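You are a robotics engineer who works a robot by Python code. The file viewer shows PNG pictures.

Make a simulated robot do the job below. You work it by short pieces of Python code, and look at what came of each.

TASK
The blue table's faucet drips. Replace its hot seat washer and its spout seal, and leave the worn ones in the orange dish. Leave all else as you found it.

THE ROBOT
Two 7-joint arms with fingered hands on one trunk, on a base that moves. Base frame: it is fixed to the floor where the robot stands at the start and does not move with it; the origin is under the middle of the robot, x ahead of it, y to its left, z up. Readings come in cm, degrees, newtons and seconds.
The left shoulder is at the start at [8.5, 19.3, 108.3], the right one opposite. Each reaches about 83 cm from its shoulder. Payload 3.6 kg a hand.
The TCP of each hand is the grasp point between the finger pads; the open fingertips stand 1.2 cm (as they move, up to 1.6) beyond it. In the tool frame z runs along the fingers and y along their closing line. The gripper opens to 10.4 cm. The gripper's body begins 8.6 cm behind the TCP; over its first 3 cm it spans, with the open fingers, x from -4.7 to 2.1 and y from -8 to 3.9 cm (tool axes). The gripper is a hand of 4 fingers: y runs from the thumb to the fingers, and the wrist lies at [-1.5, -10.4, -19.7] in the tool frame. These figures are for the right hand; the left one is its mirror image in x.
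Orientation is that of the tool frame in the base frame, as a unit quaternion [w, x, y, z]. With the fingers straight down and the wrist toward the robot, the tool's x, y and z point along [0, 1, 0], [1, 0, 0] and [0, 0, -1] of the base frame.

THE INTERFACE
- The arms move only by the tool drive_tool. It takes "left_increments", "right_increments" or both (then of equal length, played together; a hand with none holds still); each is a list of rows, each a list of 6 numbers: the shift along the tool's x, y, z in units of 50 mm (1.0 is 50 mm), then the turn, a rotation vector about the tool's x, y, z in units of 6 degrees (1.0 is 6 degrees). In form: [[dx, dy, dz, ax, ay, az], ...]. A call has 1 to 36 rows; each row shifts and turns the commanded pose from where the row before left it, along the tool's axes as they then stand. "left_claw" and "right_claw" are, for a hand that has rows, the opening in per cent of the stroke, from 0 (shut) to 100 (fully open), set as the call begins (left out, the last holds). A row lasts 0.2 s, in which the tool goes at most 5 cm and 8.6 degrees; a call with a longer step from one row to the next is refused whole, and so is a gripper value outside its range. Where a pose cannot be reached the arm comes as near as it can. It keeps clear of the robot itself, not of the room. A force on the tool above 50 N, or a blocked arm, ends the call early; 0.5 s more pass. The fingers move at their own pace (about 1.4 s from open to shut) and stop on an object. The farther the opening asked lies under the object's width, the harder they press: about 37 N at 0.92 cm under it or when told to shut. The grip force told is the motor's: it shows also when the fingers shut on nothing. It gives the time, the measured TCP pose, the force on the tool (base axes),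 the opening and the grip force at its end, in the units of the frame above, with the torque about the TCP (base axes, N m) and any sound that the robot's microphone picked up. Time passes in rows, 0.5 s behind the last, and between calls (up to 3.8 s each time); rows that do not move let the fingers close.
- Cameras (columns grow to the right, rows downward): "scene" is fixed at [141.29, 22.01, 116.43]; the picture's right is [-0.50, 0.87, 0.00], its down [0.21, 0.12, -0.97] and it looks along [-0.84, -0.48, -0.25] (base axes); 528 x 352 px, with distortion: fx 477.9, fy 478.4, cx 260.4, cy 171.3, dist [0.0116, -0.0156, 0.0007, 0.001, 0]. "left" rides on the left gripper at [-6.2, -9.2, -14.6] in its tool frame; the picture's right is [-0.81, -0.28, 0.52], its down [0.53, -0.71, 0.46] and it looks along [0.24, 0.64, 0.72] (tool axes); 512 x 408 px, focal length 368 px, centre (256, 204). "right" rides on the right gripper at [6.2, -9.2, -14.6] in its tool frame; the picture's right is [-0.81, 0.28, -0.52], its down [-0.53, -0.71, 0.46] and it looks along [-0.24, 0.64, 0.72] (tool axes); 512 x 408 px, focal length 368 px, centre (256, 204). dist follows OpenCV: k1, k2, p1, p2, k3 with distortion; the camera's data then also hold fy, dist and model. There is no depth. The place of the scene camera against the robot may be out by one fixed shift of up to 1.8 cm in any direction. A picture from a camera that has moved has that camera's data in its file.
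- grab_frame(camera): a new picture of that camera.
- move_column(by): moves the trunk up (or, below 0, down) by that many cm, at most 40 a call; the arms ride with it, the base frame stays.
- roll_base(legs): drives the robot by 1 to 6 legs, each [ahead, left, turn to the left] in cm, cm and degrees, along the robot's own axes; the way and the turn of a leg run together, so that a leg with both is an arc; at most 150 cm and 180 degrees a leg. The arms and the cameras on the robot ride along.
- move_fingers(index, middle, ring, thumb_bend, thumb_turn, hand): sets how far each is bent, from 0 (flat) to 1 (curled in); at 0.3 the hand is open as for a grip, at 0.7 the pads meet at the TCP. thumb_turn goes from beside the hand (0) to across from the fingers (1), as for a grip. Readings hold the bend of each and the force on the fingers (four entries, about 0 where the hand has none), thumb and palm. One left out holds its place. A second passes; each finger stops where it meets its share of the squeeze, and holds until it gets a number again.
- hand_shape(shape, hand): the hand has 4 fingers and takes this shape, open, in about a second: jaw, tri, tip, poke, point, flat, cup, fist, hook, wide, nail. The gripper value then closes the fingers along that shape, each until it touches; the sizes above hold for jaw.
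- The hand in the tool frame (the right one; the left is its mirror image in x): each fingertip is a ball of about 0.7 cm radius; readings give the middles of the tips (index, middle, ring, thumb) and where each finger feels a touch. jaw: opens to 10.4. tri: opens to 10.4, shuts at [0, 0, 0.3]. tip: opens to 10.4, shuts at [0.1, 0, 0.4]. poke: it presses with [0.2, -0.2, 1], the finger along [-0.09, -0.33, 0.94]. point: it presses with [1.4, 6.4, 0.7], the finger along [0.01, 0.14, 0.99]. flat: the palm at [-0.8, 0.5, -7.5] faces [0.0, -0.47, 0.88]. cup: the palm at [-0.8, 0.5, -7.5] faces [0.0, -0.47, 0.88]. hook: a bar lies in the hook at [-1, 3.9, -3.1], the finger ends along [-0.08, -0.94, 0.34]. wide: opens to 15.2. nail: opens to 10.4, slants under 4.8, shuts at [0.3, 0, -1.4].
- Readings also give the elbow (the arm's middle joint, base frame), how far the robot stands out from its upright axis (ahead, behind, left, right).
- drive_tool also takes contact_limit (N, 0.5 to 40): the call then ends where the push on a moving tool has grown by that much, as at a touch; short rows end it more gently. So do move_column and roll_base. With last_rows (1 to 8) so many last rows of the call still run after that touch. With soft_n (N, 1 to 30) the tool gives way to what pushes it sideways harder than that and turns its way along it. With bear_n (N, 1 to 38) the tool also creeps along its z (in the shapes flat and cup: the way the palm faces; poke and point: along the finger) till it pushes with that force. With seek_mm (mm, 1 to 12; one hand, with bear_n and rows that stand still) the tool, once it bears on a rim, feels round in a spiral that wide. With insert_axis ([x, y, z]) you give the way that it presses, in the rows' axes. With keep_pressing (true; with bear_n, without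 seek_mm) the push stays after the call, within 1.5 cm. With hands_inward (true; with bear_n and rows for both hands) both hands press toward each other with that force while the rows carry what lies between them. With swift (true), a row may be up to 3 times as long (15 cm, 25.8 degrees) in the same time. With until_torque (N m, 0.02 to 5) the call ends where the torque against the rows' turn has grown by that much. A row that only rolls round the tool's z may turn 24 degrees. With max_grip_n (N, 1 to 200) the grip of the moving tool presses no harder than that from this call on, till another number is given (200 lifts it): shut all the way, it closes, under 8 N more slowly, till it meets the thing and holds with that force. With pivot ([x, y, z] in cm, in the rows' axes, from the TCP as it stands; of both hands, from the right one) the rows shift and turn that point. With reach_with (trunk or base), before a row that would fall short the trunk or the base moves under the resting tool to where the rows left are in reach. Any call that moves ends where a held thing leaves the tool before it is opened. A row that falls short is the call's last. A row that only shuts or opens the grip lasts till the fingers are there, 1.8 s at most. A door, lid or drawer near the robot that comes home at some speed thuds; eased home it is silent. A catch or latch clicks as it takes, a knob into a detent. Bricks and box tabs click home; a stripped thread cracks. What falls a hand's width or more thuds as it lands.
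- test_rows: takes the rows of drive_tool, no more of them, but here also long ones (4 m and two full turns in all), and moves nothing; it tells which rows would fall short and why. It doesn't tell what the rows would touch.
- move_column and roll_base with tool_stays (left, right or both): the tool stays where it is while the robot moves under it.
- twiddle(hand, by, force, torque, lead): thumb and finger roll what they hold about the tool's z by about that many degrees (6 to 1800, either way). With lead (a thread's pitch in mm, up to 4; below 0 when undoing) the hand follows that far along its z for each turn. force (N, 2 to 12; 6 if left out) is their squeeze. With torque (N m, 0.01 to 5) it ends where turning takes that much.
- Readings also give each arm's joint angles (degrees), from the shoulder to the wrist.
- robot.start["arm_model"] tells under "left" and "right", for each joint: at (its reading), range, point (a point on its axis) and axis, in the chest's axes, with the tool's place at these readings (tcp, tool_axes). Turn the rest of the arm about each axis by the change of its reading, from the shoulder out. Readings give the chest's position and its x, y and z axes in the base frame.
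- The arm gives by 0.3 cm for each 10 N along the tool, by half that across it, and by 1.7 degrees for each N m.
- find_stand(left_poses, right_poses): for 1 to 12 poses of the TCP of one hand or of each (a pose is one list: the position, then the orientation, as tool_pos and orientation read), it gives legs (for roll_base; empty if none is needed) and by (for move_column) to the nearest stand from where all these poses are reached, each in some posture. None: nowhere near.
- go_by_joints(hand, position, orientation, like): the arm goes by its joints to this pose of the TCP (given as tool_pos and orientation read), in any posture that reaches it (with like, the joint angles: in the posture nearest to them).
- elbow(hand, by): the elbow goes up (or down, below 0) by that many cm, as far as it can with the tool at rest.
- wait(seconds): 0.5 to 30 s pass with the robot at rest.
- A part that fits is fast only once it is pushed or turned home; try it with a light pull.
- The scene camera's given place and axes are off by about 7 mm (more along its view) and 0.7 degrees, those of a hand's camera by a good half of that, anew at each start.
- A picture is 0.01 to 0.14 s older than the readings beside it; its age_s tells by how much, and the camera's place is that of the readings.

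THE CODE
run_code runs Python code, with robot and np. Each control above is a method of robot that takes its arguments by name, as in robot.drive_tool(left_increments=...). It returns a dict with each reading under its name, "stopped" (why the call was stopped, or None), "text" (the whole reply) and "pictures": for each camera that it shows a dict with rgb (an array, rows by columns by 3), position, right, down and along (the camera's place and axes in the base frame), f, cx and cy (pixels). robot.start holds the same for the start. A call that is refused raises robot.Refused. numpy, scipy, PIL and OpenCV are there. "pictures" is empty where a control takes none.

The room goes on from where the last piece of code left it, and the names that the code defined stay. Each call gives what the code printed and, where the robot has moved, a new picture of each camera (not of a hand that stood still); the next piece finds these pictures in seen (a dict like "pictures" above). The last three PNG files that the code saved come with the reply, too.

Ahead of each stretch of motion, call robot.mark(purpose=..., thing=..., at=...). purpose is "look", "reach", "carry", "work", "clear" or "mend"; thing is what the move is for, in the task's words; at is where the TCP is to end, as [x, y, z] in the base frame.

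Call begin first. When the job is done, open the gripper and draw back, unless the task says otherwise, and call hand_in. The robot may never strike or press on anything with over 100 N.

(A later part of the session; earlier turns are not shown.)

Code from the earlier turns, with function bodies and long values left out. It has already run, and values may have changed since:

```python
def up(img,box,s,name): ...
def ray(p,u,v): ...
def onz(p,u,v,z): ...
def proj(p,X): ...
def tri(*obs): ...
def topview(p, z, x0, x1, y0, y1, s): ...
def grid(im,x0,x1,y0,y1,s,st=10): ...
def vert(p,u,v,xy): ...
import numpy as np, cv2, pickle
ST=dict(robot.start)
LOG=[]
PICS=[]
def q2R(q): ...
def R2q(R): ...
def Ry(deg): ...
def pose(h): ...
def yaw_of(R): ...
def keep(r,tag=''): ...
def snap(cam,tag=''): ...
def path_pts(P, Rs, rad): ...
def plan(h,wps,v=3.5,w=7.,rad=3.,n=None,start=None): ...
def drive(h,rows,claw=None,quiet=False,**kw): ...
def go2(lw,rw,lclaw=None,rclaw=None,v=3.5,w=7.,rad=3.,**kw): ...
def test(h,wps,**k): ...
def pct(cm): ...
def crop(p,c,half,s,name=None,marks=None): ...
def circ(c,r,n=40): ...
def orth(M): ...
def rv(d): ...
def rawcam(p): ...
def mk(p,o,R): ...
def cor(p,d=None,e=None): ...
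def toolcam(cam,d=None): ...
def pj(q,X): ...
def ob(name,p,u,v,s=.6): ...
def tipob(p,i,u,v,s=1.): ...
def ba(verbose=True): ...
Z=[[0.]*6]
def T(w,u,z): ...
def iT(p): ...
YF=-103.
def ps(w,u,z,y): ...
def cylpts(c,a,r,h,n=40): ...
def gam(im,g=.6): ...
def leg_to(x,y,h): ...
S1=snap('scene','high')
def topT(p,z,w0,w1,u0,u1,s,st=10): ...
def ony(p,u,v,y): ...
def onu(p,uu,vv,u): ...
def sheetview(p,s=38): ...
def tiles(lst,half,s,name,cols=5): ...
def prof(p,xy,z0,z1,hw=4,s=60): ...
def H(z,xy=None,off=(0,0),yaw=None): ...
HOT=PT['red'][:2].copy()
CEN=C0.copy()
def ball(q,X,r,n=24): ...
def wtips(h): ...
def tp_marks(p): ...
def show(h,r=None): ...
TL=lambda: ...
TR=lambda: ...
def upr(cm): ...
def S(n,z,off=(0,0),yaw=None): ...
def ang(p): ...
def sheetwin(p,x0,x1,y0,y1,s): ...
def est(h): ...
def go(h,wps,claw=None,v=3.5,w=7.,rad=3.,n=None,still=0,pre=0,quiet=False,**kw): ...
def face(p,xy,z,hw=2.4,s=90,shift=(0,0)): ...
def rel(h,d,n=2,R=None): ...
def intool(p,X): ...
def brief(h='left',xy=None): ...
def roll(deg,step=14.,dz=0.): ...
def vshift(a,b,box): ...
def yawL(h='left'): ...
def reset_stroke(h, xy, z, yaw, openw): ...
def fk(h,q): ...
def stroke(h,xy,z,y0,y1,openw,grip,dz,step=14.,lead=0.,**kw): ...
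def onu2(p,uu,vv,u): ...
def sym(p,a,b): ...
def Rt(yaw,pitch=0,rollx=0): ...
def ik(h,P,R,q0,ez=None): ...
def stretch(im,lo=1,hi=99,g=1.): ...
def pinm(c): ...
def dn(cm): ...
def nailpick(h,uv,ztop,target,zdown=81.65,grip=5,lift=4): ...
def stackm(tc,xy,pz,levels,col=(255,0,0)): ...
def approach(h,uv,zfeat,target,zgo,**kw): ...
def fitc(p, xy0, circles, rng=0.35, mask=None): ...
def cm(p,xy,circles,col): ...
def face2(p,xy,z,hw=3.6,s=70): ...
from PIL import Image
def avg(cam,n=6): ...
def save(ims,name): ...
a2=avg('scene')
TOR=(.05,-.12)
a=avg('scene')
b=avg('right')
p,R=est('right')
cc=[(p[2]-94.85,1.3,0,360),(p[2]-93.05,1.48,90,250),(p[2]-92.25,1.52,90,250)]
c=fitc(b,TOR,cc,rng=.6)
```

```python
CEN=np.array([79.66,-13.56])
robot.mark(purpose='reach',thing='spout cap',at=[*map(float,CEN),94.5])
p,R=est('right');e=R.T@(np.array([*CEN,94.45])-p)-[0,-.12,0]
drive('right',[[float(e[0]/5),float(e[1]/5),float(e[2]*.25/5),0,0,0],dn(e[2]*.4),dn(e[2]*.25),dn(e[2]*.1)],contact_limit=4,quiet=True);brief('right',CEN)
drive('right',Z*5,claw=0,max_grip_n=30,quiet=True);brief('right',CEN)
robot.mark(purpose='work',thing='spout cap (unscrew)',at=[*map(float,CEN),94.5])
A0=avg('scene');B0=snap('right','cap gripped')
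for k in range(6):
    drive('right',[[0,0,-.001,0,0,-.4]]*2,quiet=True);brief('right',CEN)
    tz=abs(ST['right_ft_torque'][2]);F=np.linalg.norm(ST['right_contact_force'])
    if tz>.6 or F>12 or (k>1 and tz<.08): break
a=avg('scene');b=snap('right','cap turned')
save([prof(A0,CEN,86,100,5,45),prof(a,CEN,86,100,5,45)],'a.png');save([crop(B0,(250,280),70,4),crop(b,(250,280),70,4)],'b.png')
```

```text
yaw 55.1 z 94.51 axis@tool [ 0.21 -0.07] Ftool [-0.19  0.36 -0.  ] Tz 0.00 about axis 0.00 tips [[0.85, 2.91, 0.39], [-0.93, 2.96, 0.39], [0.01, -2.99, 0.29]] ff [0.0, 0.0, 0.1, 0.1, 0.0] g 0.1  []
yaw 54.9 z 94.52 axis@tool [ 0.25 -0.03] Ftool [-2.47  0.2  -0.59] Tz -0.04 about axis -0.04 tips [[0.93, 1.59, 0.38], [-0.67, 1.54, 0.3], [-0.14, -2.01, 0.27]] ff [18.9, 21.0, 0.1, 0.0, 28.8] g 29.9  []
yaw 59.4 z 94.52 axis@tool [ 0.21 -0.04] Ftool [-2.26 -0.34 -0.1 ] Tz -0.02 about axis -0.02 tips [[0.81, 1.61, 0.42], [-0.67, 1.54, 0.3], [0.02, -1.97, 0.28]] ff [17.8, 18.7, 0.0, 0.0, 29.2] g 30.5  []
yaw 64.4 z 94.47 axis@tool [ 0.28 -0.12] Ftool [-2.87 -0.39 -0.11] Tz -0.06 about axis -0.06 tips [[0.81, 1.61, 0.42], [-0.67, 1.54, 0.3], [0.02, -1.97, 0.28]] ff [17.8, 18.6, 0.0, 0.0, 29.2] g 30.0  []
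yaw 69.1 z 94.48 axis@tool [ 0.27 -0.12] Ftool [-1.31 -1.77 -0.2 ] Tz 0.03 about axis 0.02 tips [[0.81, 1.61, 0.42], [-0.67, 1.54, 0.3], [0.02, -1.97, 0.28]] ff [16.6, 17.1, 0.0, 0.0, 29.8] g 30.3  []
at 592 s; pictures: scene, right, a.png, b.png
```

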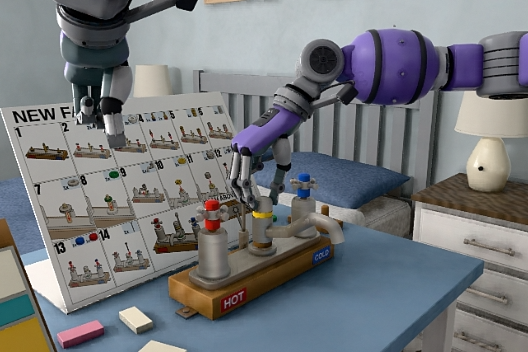

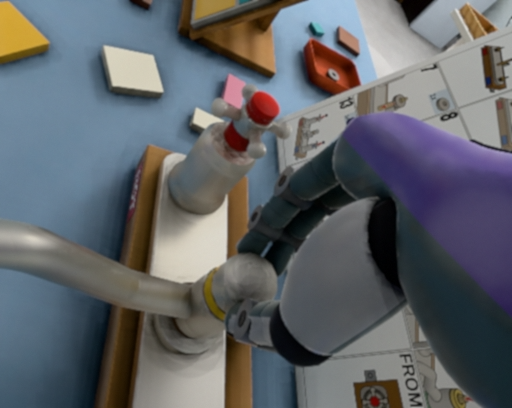

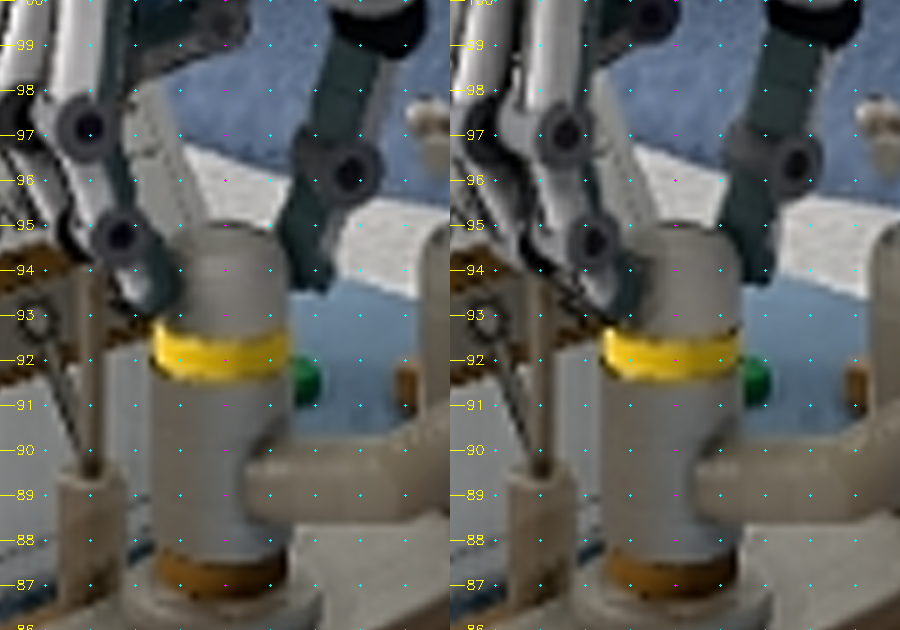

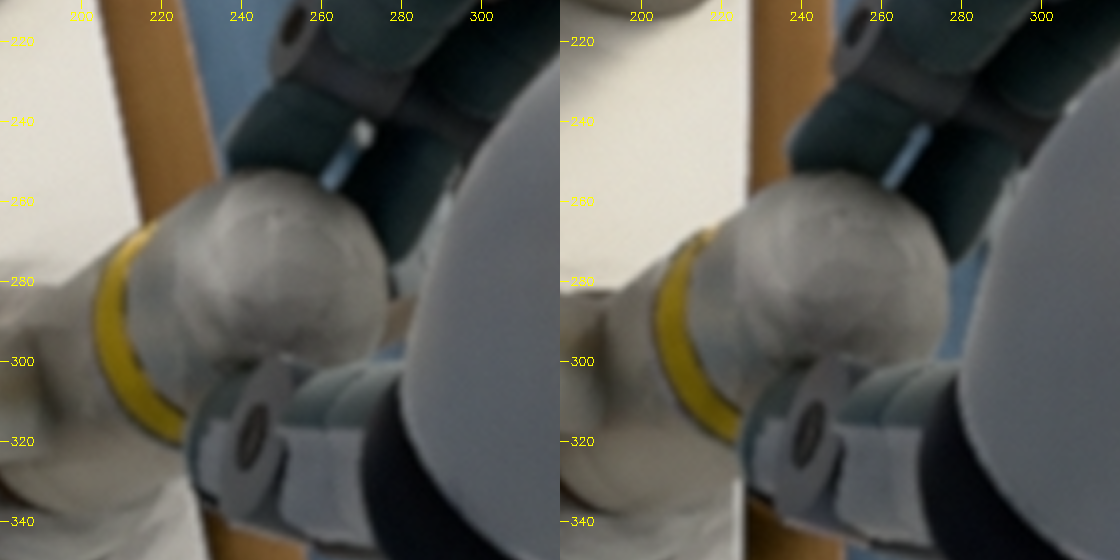

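```python
b=avg('left',8);Image.fromarray(b['rgb'][40:260,200:440]).resize((1200,1100),Image.LANCZOS).save('a.png')
print(len(PICS),type(PICS),type(PICS[0]) if isinstance(PICS,list) else '')
print([(i,p.get('cam'),p.get('tag')) for i,p in enumerate(PICS)])
```

```text
224 <class 'list'> <class 'dict'>
[(0, 'right', 'start'), (1, 'left', 'start'), (2, 'scene', 'start'), (3, 'right', 'above washer'), (4, 'right', 'at washer'), (5, 'right', 'washer gripped'), (6, 'right', 'washer lifted'), (7, 'right', 'washer lowering'), (8, 'right', 'washer lowered'), (9, 'right', 'nail open'), (10, 'right', 'washer on edge'), (11, 'right', 'washer tipped'), (12, 'right', 'nail pre'), (13, 'right', 'nail down'), (14, 'right', 'nail shut'), (15, 'right', 'nail lifted'), (16, 'right', 'high'), (17, 'left', 'high'), (18, 'scene', 'high'), (19, 'right', 'arc'), (20, 'left', 'arc'), (21, 'right', 'stand'), (22, 'left', 'stand'), (23, 'scene', 'stand'), (24, 'left', 'above button'), (25, 'left', 'above button'), (26, 'scene', 'above button'), (27, 'left', 'at button'), (28, 'scene', 'at button'), (29, 'left', 'button gripped'), (30, 'left', 'button pulled'), (31, 'scene', 'button pulled'), (32, 'left', 'button down'), (33, 'scene', 'button down'), (34, 'left', 'button parked'), (35, 'left', 'above handle'), (36, 'scene', 'above handle'), (37, 'left', 'at handle'), (38, 'left', 'handle gripped'), (39, 'left', 'handle pulled'), (40, 'scene', 'handle pulled'), (41, 'left', 'handle down'), (42, 'left', 'handle parked'), (43, 'left', 'above sleeve'), (44, 'scene', 'above sleeve'), (45, 'left', 'at sleeve'), (46, 'left', 'sleeve gripped'), (47, 'left', 'sleeve pulled'), (48, 'scene', 'sleeve pulled'), (49, 'left', 'sleeve clear'), (50, 'scene', 'sleeve clear'), (51, 'left', 'sleeve parked'), (52, 'left',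 'above bonnet'), (53, 'scene', 'above bonnet'), (54, 'left', 'bonnet gripped'), (55, 'left', 'bonnet pulled'), (56, 'scene', 'bonnet pulled'), (57, 'left', 'bonnet gripped'), (58, 'left', 'bonnet turned'), (59, 'scene', 'bonnet turned'), (60, 'left', 'bonnet pulled'), (61, 'scene', 'bonnet pulled'), (62, 'left', 'bonnet pulled'), (63, 'scene', 'bonnet pulled'), (64, 'left', 'bonnet pulled'), (65, 'scene', 'bonnet pulled'), (66, 'left', 'bonnet regrip'), (67, 'left', 'bonnet gripped'), (68, 'left', 'bonnet turned'), (69, 'scene', 'bonnet turned'), (70, 'left', 'bonnet released'), (71, 'scene', 'bonnet released'), (72, 'left', 'bonnet tip'), (73, 'scene', 'mid finger on stem'), (74, 'left', 'bonnet tip'), (75, 'left', 'bonnet twiddled'), (76, 'scene', 'bonnet twiddled'), (77, 'left', 'above bonnet yaw87'), (78, 'scene', 'above bonnet yaw87'), (79, 'left', 'bonnet tri'), (80, 'left', 'bonnet gripped'), (81, 'left', 'bonnet turned'), (82, 'left', 'bonnet turned'), (83, 'left', 'bonnet turned'), (84, 'scene', 'bonnet turned'), (85, 'scene', 'stroke'), (86, 'scene', 'stroke'), (87, 'scene', 'stroke'), (88, 'left', 'twiddled'), (89, 'scene', 'twiddled'), (90, 'scene', 'stroke'), (91, 'left', 'stroke'), (92, 'scene', 'pull'), (93, 'scene', 'stroke'), (94, 'left', 'stroke'), (95, 'scene', 'bonnet half'), (96, 'left', 'bonnet half'), (97, 'left', 'bonnet down'), (98, 'left', 'bonnet parked'), (99, 'left', 'above stem'), (100, 'scene', 'above stem'), (101, 'left', 'at stem'), (102, 'left', 'stem gripped'), (103, 'left', 'stem lifted'), (104, 'scene', 'stem lifted'), (105, 'left', 'stem down'), (106, 'left', 'stem parked'), (107, 'left', 'above ring'), (108, 'scene', 'above ring'), (109, 'left', 'at ring'), (110, 'left', 'ring gripped'), (111, 'left', 'ring lifted'), (112, 'scene',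 'ring lifted'), (113, 'left', 'ring down'), (114, 'left', 'ring parked'), (115, 'left', 'above worn washer'), (116, 'left', 'at worn washer'), (117, 'left', 'worn washer gripped'), (118, 'left', 'worn washer lifted'), (119, 'scene', 'worn washer lifted'), (120, 'left', 'near stand'), (121, 'left', 'above dish'), (122, 'left', 'washer in dish'), (123, 'right', 'washer held'), (124, 'right', 'over seat'), (125, 'right', 'above pin'), (126, 'scene', 'above pin'), (127, 'right', 'at pin'), (128, 'scene', 'at pin'), (129, 'right', 'washer on'), (130, 'scene', 'washer on'), (131, 'right', 'washer seated'), (132, 'scene', 'washer seated'), (133, 'left', 'above ring'), (134, 'left', 'nails down'), (135, 'left', 'picked'), (136, 'left', 'ring above pin'), (137, 'scene', 'ring above pin'), (138, 'left', 'ring on'), (139, 'scene', 'ring on'), (140, 'left', 'ring seated'), (141, 'scene', 'ring seated'), (142, 'left', 'above stem'), (143, 'left', 'stem regripped'), (144, 'left', 'stem above pin'), (145, 'scene', 'stem above pin'), (146, 'left', 'stem on'), (147, 'scene', 'stem on'), (148, 'scene', 'stem seated'), (149, 'left', 'above bonnet'), (150, 'left', 'bonnet regripped'), (151, 'left', 'bonnet over stem'), (152, 'scene', 'bonnet over stem'), (153, 'left', 'bonnet on'), (154, 'scene', 'bonnet on'), (155, 'scene', 'bonnet started'), (156, 'scene', 'bonnet screwing'), (157, 'scene', 'bonnet screwing'), (158, 'left', 'bonnet screwing'), (159, 'left', 'snug'), (160, 'left', 'snug'), (161, 'left', 'snug'), (162, 'left', 'snug'), (163, 'left', 'snug'), (164, 'left', 'snug'), (165, 'left', 'snug'), (166, 'left', 'above sleeve'), (167, 'scene', 'bonnet tight'), (168, 'left', 'sleeve over bonnet'), (169, 'scene', 'sleeve over bonnet'), (170, 'left', 'sleeve on'), (171, 'scene', 'sleeve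 on'), (172, 'left', 'sleeve on'), (173, 'scene', 'sleeve on'), (174, 'left', 'sleeve seated'), (175, 'scene', 'sleeve seated'), (176, 'left', 'above handle'), (177, 'left', 'handle regripped'), (178, 'left', 'handle over stem'), (179, 'scene', 'handle over stem'), (180, 'left', 'handle on'), (181, 'scene', 'handle on'), (182, 'left', 'handle pull test'), (183, 'scene', 'handle pull test'), (184, 'scene', 'ctx'), (185, 'left', 'ctx'), (186, 'right', 'ctx'), (187, 'scene', 'handle on'), (188, 'left', 'handle on'), (189, 'left', 'above button'), (190, 'left', 'nails down'), (191, 'left', 'picked'), (192, 'scene', 'button above'), (193, 'left', 'button above'), (194, 'scene', 'button low'), (195, 'left', 'button low'), (196, 'scene', 'button on'), (197, 'left', 'button on'), (198, 'scene', 'button on'), (199, 'left', 'button on'), (200, 'scene', 'avg'), (201, 'left', 'avg'), (202, 'scene', 'button pull'), (203, 'left', 'button pull'), (204, 'scene', 'button slide'), (205, 'left', 'button slide'), (206, 'scene', 'button seek'), (207, 'left', 'button seek'), (208, 'scene', 'button press'), (209, 'left', 'button press'), (210, 'scene', 'button pull'), (211, 'left', 'button pull'), (212, 'scene', 'avg'), (213, 'left', 'avg'), (214, 'scene', 'button press'), (215, 'left', 'button press'), (216, 'scene', 'avg'), (217, 'scene', 'avg'), (218, 'right', 'avg'), (219, 'scene', 'avg'), (220, 'right', 'cap gripped'), (221, 'scene', 'avg'), (222, 'right', 'cap turned'), (223, 'left', 'avg')]
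at 592 s; pictures: a.png
```

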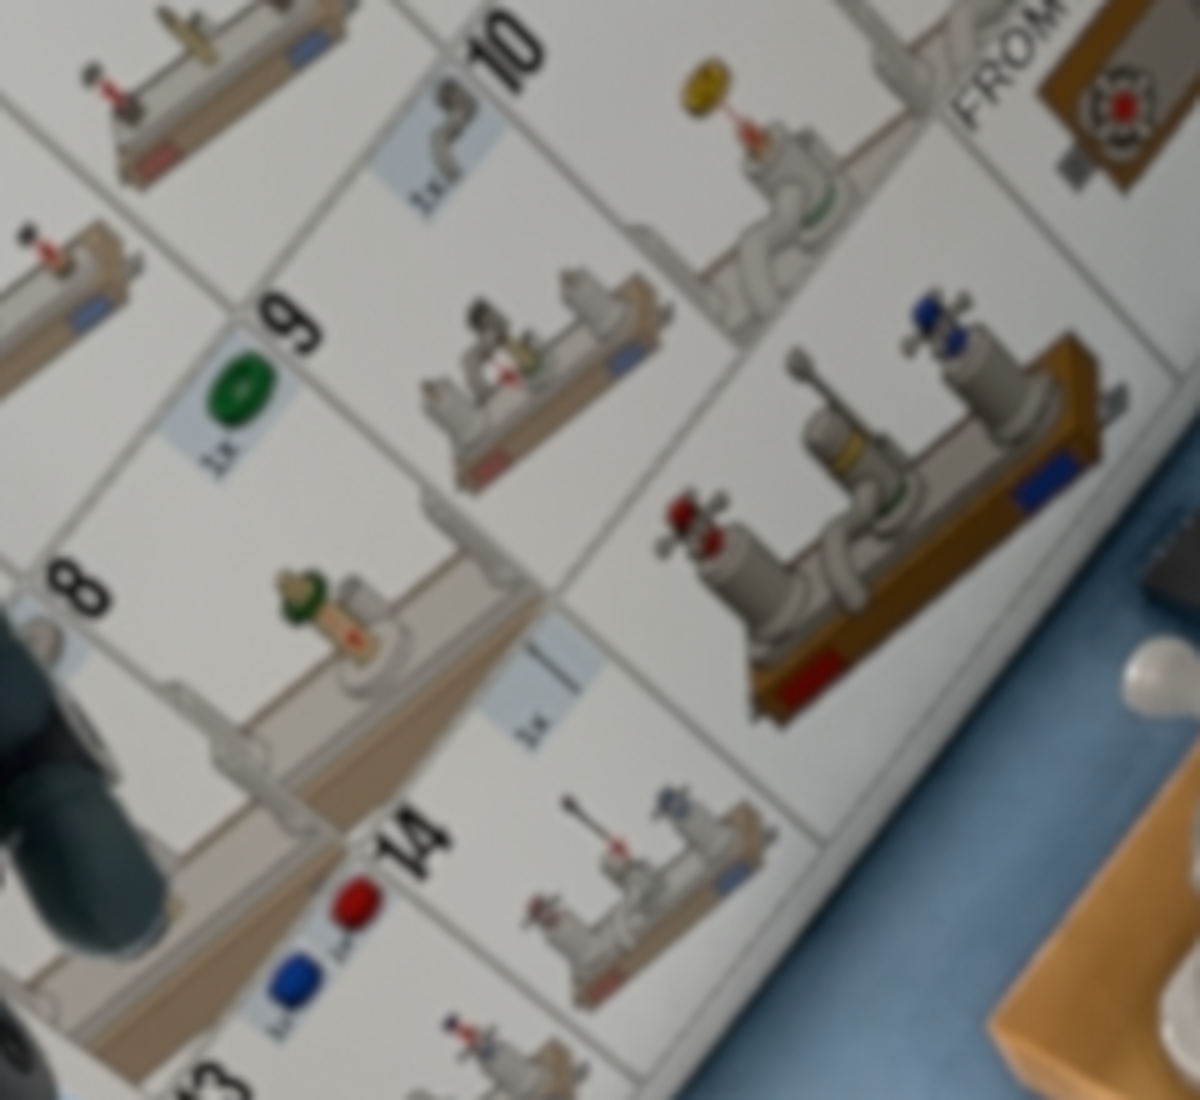

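```python
drive('right',[[.02,-.01,0,0,0,0]]+roll(142-yawL('right'),12),max_grip_n=20,claw=0,quiet=True);brief('right',CEN)
drive('right',[upr(.12)]*6,contact_limit=10,quiet=True);brief('right',CEN)
a=avg('scene');b=snap('right','cap pulled')
save([prof(A0,CEN,88,98,4,60),prof(a,CEN,88,98,4,60),crop(b,(250,280),70,4)],'a.png')
```

```text
yaw 142.2 z 94.66 axis@tool [ 0.27 -0.13] Ftool [-4.36 -3.04  0.39] Tz -0.02 about axis -0.03 tips [[0.95, 1.61, 0.33], [-0.88, 1.4, 0.29], [0.02, -1.97, 0.28]] ff [10.8, 9.8, 0.0, 0.0, 19.4] g 20.0  []
yaw 142.4 z 94.69 axis@tool [ 0.29 -0.1 ] Ftool [-2.37 -1.83  2.61] Tz -0.03 about axis -0.04 tips [[0.98, 1.6, 0.41], [-0.85, 1.42, 0.47], [0.02, -1.97, 0.28]] ff [10.9, 9.4, 0.1, 0.0, 18.8] g 19.9 stopped in row 6 (right hand): the force on the tool changed by as much as was asked; the commanded pose now lies on the row's line, as far along as the tool got []
at 596 s; pictures: scene, right, a.png
```

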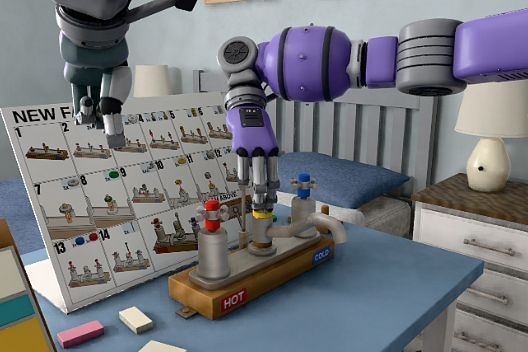

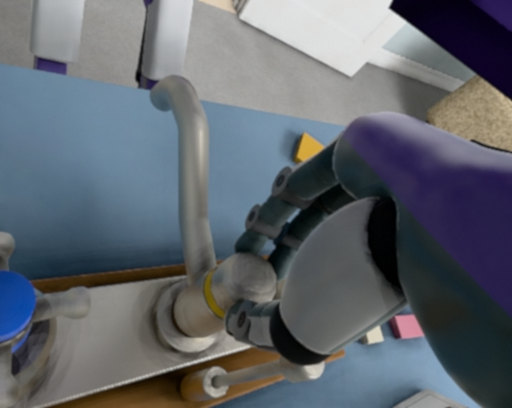

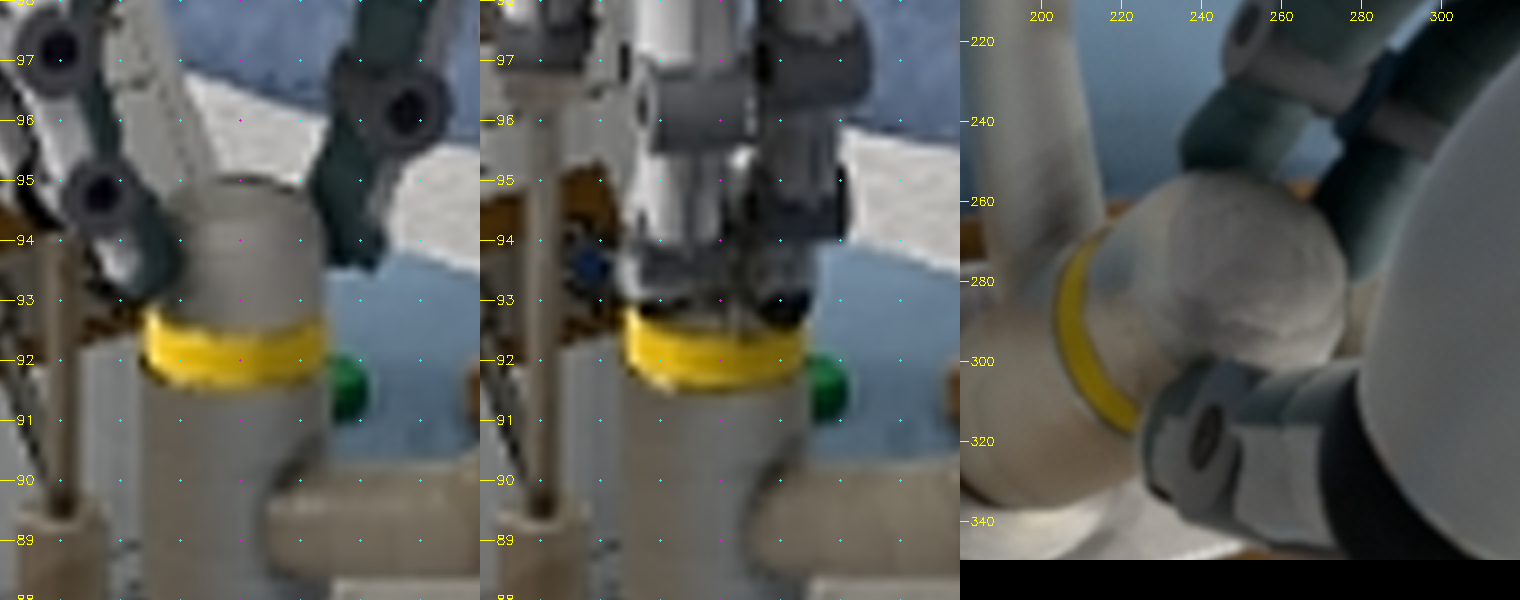

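```python
P0=PICS[219];P1=PICS[221];P2=a
save([crop(x,(300,225),55,4) for x in (P0,P1,P2)],'a.png')
def sheet(p,half=None): return p
# zoom on the post's top in the sheet (steps 7, 8, 11) from earlier close hand pictures
save([crop(PICS[185],(175,85),45,8),crop(PICS[186],(135,60),45,8)],'b.png')
```

```text
at 596 s; pictures: a.png, b.png
```

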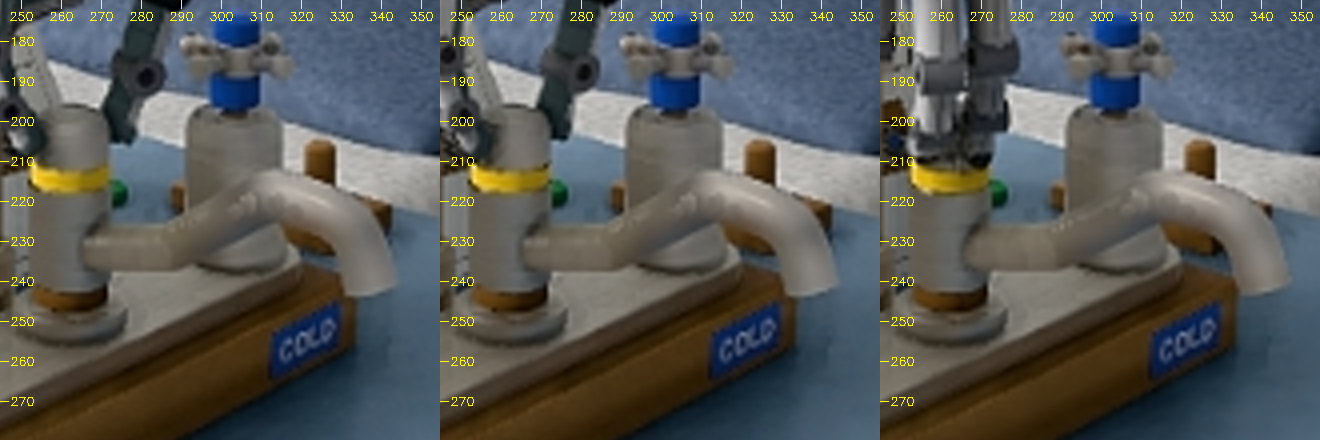

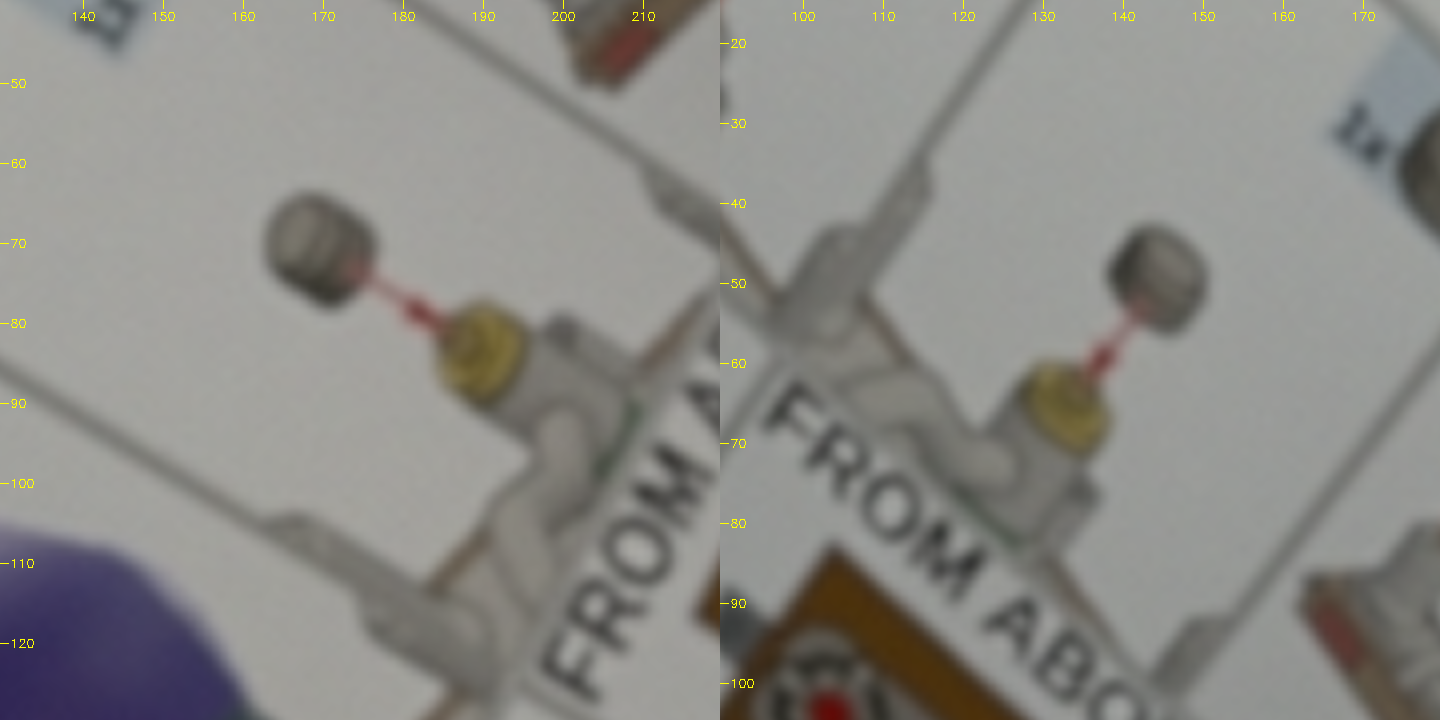

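```python
robot.mark(purpose='work',thing='spout cap (unscrew)',at=[*map(float,CEN),94.7])
def stroke2(h,xy,z,y0,y1,openw,grip,dz=0,off=(0,0),step=18.,**kw):
    p,R=est(h);dy=y0-yawL(h)
    drive(h,Z+roll(dy,20.),claw=pct(openw),quiet=True)
    p,R=est(h);e=np.clip(R.T@(np.array([*xy,z])-p)-[off[0],off[1],0],-.9,.9)
    r=drive(h,[[*map(float,e/5),0,0,0]]+Z*3+roll(y1-y0,step)+([upr(dz/2)]*2 if dz else []),claw=0,max_grip_n=grip,quiet=True,**kw);print('corr',e,end=' ');brief(h,xy)
    return r
TURN=87
ims=[prof(A0,CEN,90,97,2.5,80)]
for k in range(3):
    stroke2('right',CEN,94.6+.04*k,48,143,4.0,11,off=(.12,0));TURN+=95
    ims.append(prof(snap('scene','cap stroke'),CEN,90,97,2.5,80))
save(ims,'a.png')
```

```text
corr [-0.19 -0.12  0.11] yaw 143.0 z 94.60 axis@tool [0. 0.] Ftool [-1.72  2.21  0.52] Tz -0.03 about axis -0.03 tips [[0.93, 1.81, 0.53], [-1.01, 1.76, 0.28], [-0.17, -1.89, 0.32]] ff [7.1, 5.4, 0.0, 0.1, 9.7] g 11.3  []
corr [ 0.1  -0.01 -0.07] yaw 142.9 z 94.70 axis@tool [-0.01  0.03] Ftool [-2.53  1.93 -0.08] Tz -0.04 about axis -0.04 tips [[0.83, 1.73, 0.48], [-0.89, 1.83, 0.43], [-0.01, -2.01, 0.37]] ff [3.5, 6.8, 0.0, 0.0, 6.7] g 11.1  []
corr [-0.03 -0.    0.  ] yaw 142.8 z 94.71 axis@tool [-0.04  0.05] Ftool [-2.06  2.32 -0.28] Tz -0.03 about axis -0.03 tips [[0.9, 1.74, 0.35], [-0.75, 1.85, 0.31], [0.04, -1.91, 0.19]] ff [6.2, 5.8, 0.0, 0.0, 8.8] g 10.7  []
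at 613 s; pictures: scene, right, a.png
```

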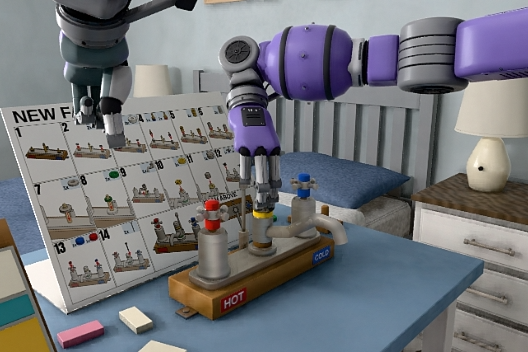

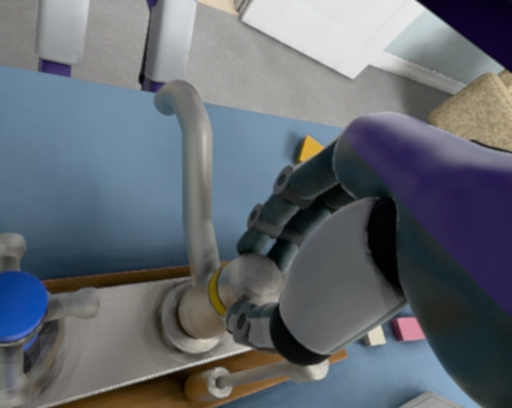

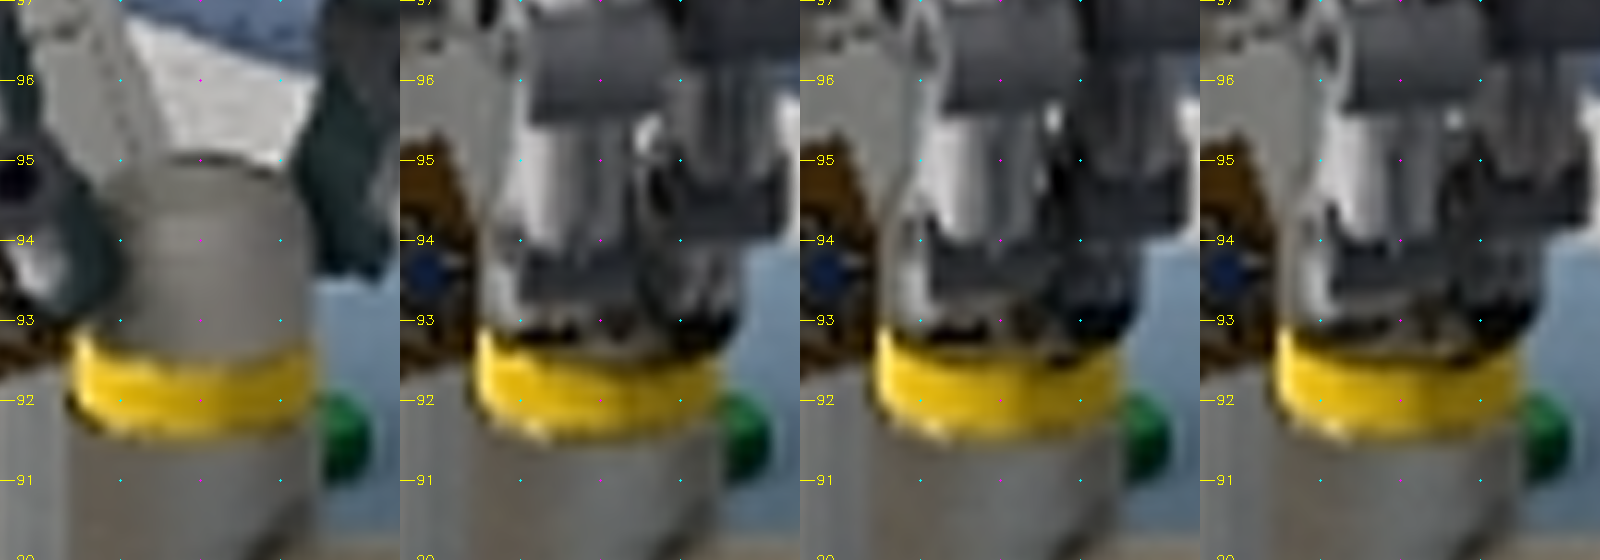

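```python
drive('right',Z+roll(48-yawL('right'),20.),claw=pct(4.0),quiet=True)
a=avg('scene');b=avg('right')
save([prof(PICS[216],CEN,90,97,2.5,100),prof(a,CEN,90,97,2.5,100),crop(b,(245,280),55,6)],'a.png')
```

```text
at 616 s; pictures: scene, right, a.png
```

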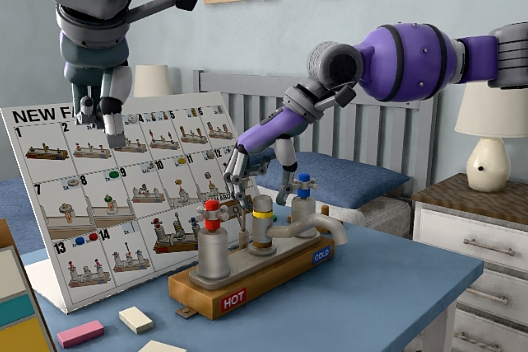

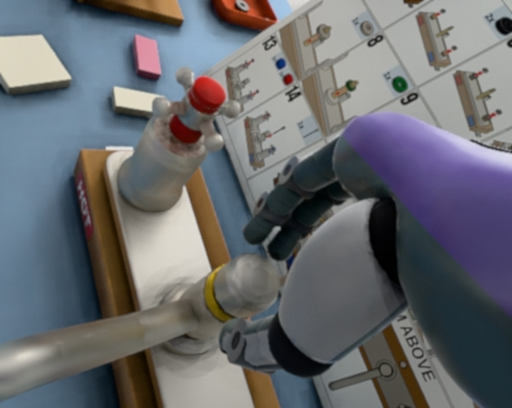

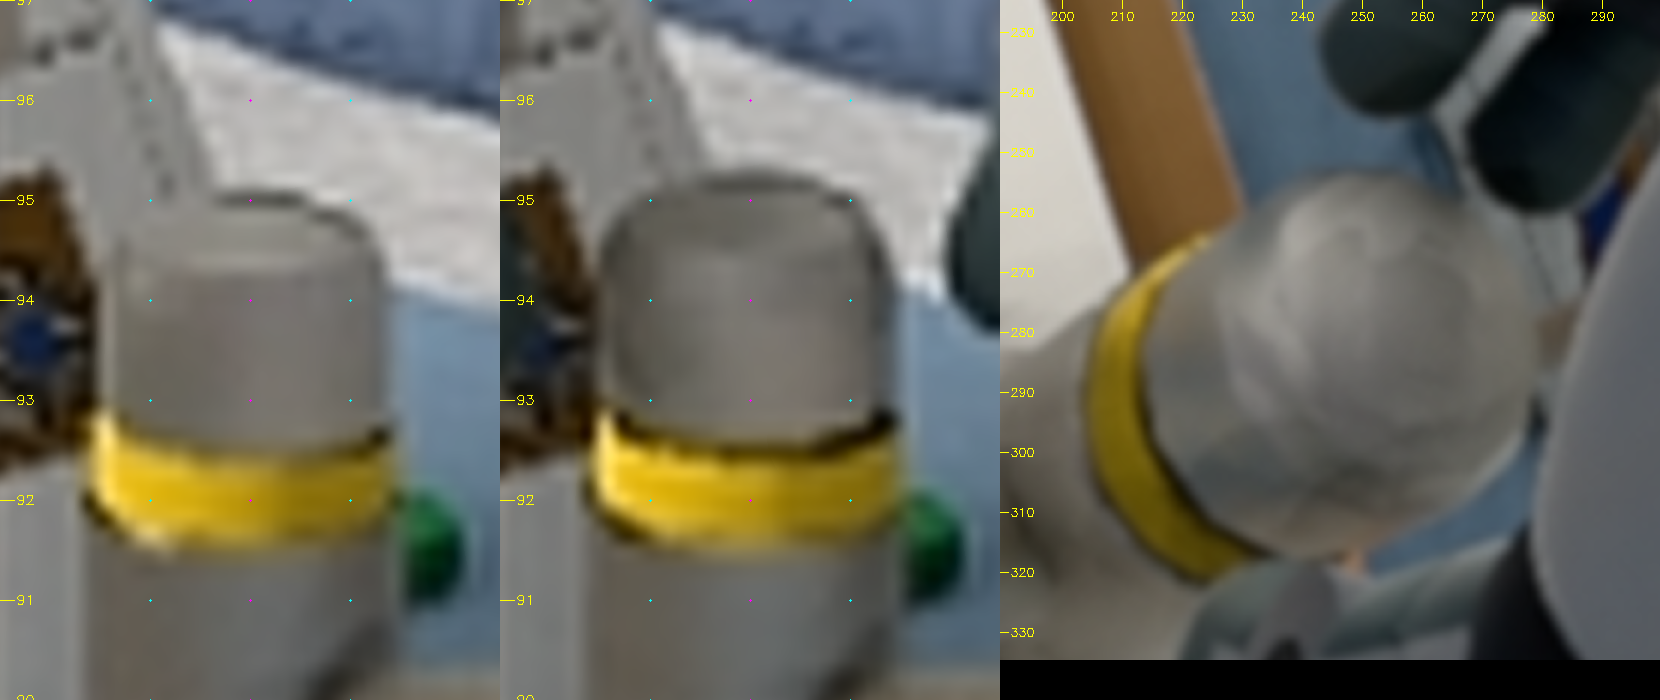

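```python
def turn2(h,xy,z,y1,grip,dz=0,off=(0,0),step=18.,**kw):
    p,R=est(h);e=np.clip(R.T@(np.array([*xy,z])-p)-[off[0],off[1],0],-.9,.9)
    r=drive(h,[[*map(float,e/5),0,0,0]]+Z*3+roll(y1-yawL(h),step)+([upr(dz/2)]*2 if dz else []),claw=0,max_grip_n=grip,quiet=True,**kw);print('corr',e,end=' ');brief(h,xy)
    return r
def back2(h,y0,openw): return drive(h,Z+roll(y0-yawL(h),20.),claw=pct(openw),quiet=True)
ims=[];free=False
for k in range(6):
    if k: back2('right',48,4.0);ims.append(prof(snap('scene','cap stroke'),CEN,90,97,2.2,70))
    turn2('right',CEN,94.55+TURN/360*.17,143,11,dz=.4,off=(.18,-.05));TURN+=95
    if ST['stopped'] or ST['right_contact_force'][2]>-1.6: free=True;break
print(TURN,free)
if ims: save(ims,'a.png')
```

```text
corr [-0.04 -0.02 -0.09] yaw 143.5 z 94.78 axis@tool [ 0.01 -0.  ] Ftool [-2.4   2.53  5.11] Tz -0.03 about axis -0.03 tips [[0.92, 1.71, 0.39], [-0.99, 1.77, 0.43], [-0.08, -1.96, 0.25]] ff [6.1, 5.9, 0.0, 0.0, 8.0] g 11.2  []
corr [-0.01  0.04  0.37] yaw 143.5 z 94.77 axis@tool [0.07 0.09] Ftool [-1.59  3.09  6.41] Tz -0.03 about axis -0.03 tips [[0.85, 1.76, 0.51], [-0.93, 1.72, 0.42], [-0.07, -1.93, 0.31]] ff [6.9, 6.2, 0.1, 0.0, 9.6] g 10.5  []
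corr [-0.06  0.05  0.39] yaw 143.7 z 94.99 axis@tool [0.18 0.  ] Ftool [-5.    3.84  7.22] Tz -0.05 about axis -0.04 tips [[0.81, 1.92, 0.43], [-0.81, 1.76, 0.39], [-0.04, -1.89, 0.25]] ff [5.6, 7.5, 0.1, 0.0, 8.4] g 10.8  []
corr [ 0.03 -0.    0.21] yaw 143.5 z 95.17 axis@tool [0.2  0.05] Ftool [-3.92  1.51  3.01] Tz 0.02 about axis 0.02 tips [[0.93, 1.82, 0.35], [-0.87, 1.68, 0.41], [-0.02, -1.99, 0.28]] ff [6.0, 5.7, 0.0, 0.1, 8.6] g 11.1  []
corr [0.03 0.07 0.53] yaw 142.9 z 95.07 axis@tool [0.08 0.03] Ftool [-1.44  4.64  5.33] Tz -0.05 about axis -0.05 tips [[0.94, 1.83, 0.4], [-0.84, 1.7, 0.39], [-0.13, -1.97, 0.26]] ff [7.0, 6.4, 0.0, 0.1, 7.8] g 11.0  []
corr [-0.01 -0.09  0.29] yaw 143.3 z 95.10 axis@tool [ 0.01 -0.02] Ftool [-2.5   3.1   4.52] Tz -0.04 about axis -0.04 tips [[1.03, 1.72, 0.54], [-0.92, 1.71, 0.37], [-0.08, -2.01, 0.32]] ff [7.7, 6.3, 0.1, 0.1, 8.8] g 11.0  []
942 False
at 652 s; pictures: scene, right, a.png
```

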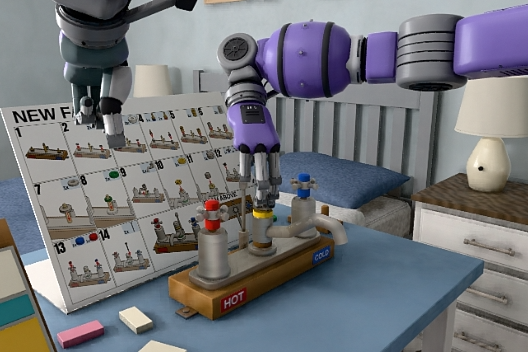

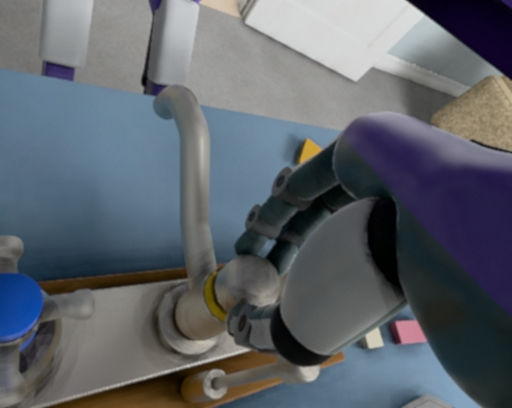

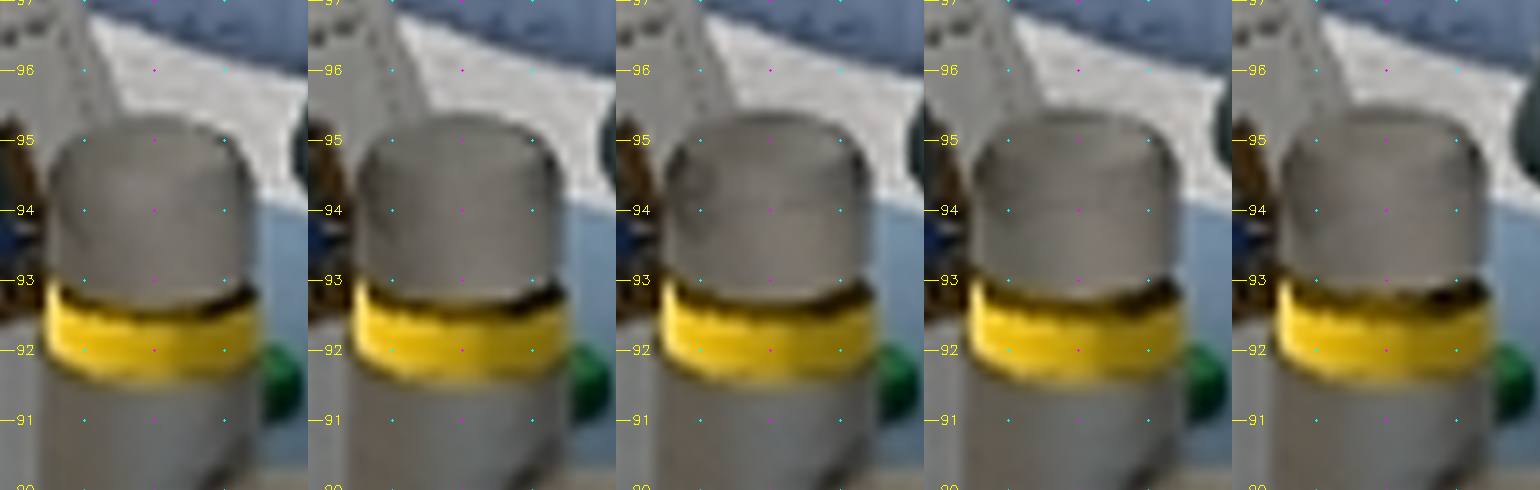

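```python
ims=[];free=False
for k in range(7):
    back2('right',48,4.0);ims.append(prof(snap('scene','cap stroke'),CEN,90,97,1.8,60))
    turn2('right',CEN+[.15,0],94.55+TURN/360*.17,143,11,dz=.4,off=(.15,-.05));TURN+=95
    if ST['stopped'] or ST['right_contact_force'][2]>-1.6: free=True;break
print(TURN,free)
if ims: save(ims,'a.png')
```

```text
corr [0.19 0.16 0.39] yaw 142.9 z 95.11 axis@tool [-0.18  0.11] Ftool [4.29 1.71 5.8 ] Tz -0.03 about axis -0.04 tips [[0.88, 1.6, 0.38], [-0.92, 1.65, 0.36], [0.14, -2.16, 0.29]] ff [6.5, 3.8, 0.1, 0.1, 8.2] g 11.3  []
corr [-0.03  0.01  0.39] yaw 142.8 z 95.10 axis@tool [-0.01  0.1 ] Ftool [2.16 1.14 5.4 ] Tz -0.05 about axis -0.05 tips [[0.86, 1.73, 0.43], [-0.88, 1.63, 0.4], [0.11, -2.07, 0.29]] ff [6.6, 5.7, 0.0, 0.1, 9.5] g 11.3  []
corr [ 0.06 -0.01  0.37] yaw 143.2 z 95.11 axis@tool [-0.04 -0.02] Ftool [1.92 1.72 6.11] Tz -0.04 about axis -0.04 tips [[0.86, 1.6, 0.57], [-0.9, 1.58, 0.4], [0.13, -2.06, 0.26]] ff [7.0, 5.2, 0.0, 0.0, 8.8] g 10.9  []
corr [-0.06 -0.09  0.27] yaw 143.1 z 95.27 axis@tool [-0.14  0.05] Ftool [-0.52  0.47  5.2 ] Tz -0.04 about axis -0.04 tips [[0.86, 1.69, 0.37], [-0.89, 1.64, 0.36], [0.13, -2.02, 0.37]] ff [5.0, 5.7, 0.0, 0.1, 9.0] g 11.4  []
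corr [ 0.04 -0.07  0.44] yaw 142.9 z 95.18 axis@tool [-0.09  0.  ] Ftool [-0.17 -0.43  7.  ] Tz -0.01 about axis -0.01 tips [[0.86, 1.68, 0.37], [-0.97, 1.71, 0.38], [0.13, -2.01, 0.25]] ff [5.7, 5.8, 0.1, 0.0, 10.4] g 11.8  []
corr [0.04 0.13 0.28] yaw 143.1 z 95.68 axis@tool [ 0.15 -0.01] Ftool [0.05 0.42 1.3 ] Tz -0.02 about axis -0.02 tips [[0.86, 1.4, 0.46], [-0.92, 1.59, 0.44], [-0.07, -2.05, 0.27]] ff [4.4, 7.1, 0.0, 0.1, 10.7] g 11.2  []
1512 True
at 690 s; pictures: scene, right, a.png
```

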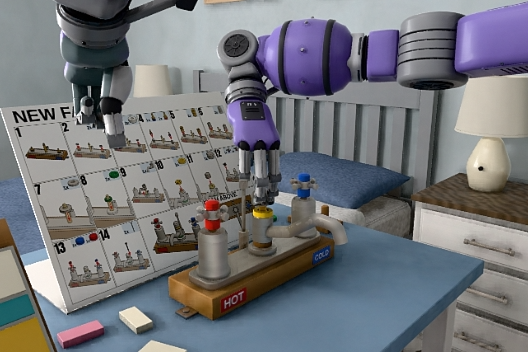

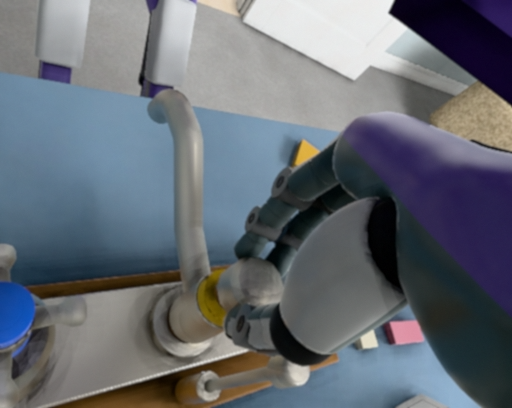

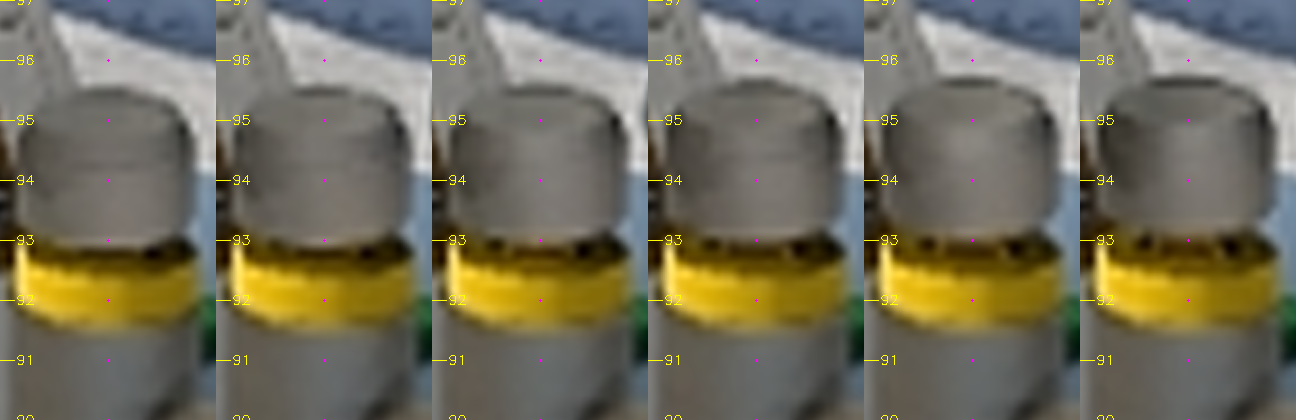

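```python
CAPP=T(-12,-16,0)[:2];print('cap off at',est('right')[0])
robot.mark(purpose='carry',thing='spout cap',at=[*map(float,CAPP),83.6])
drive('right',[upr(.5),upr(1.0),upr(1.2)],quiet=True)
a=snap('scene','cap off');b=snap('right','cap off');CAPOFF=est('right')
wp=[H(100,CEN,(0,0),YF+143),(T(-9,-5,101),Ry(YF+115)),H(98,CAPP,(0,0),YF+80),H(85,CAPP,(0,0),YF+80)]
test('right',wp)
save([prof(a,CEN,90,101,4,60),crop(b,(235,290),65,5)],'a.png')
```

```text
cap off at [ 79.85 -13.67  95.65]
every row is in reach
right fingertips at the last pose, as now bent (base frame): [[68.5, 1.8, 84.6], [67.9, 0.1, 84.5], [65.4, -0.6, 91.5], [64.8, 2.3, 84.7]]
at 691 s; pictures: scene, right, a.png
```

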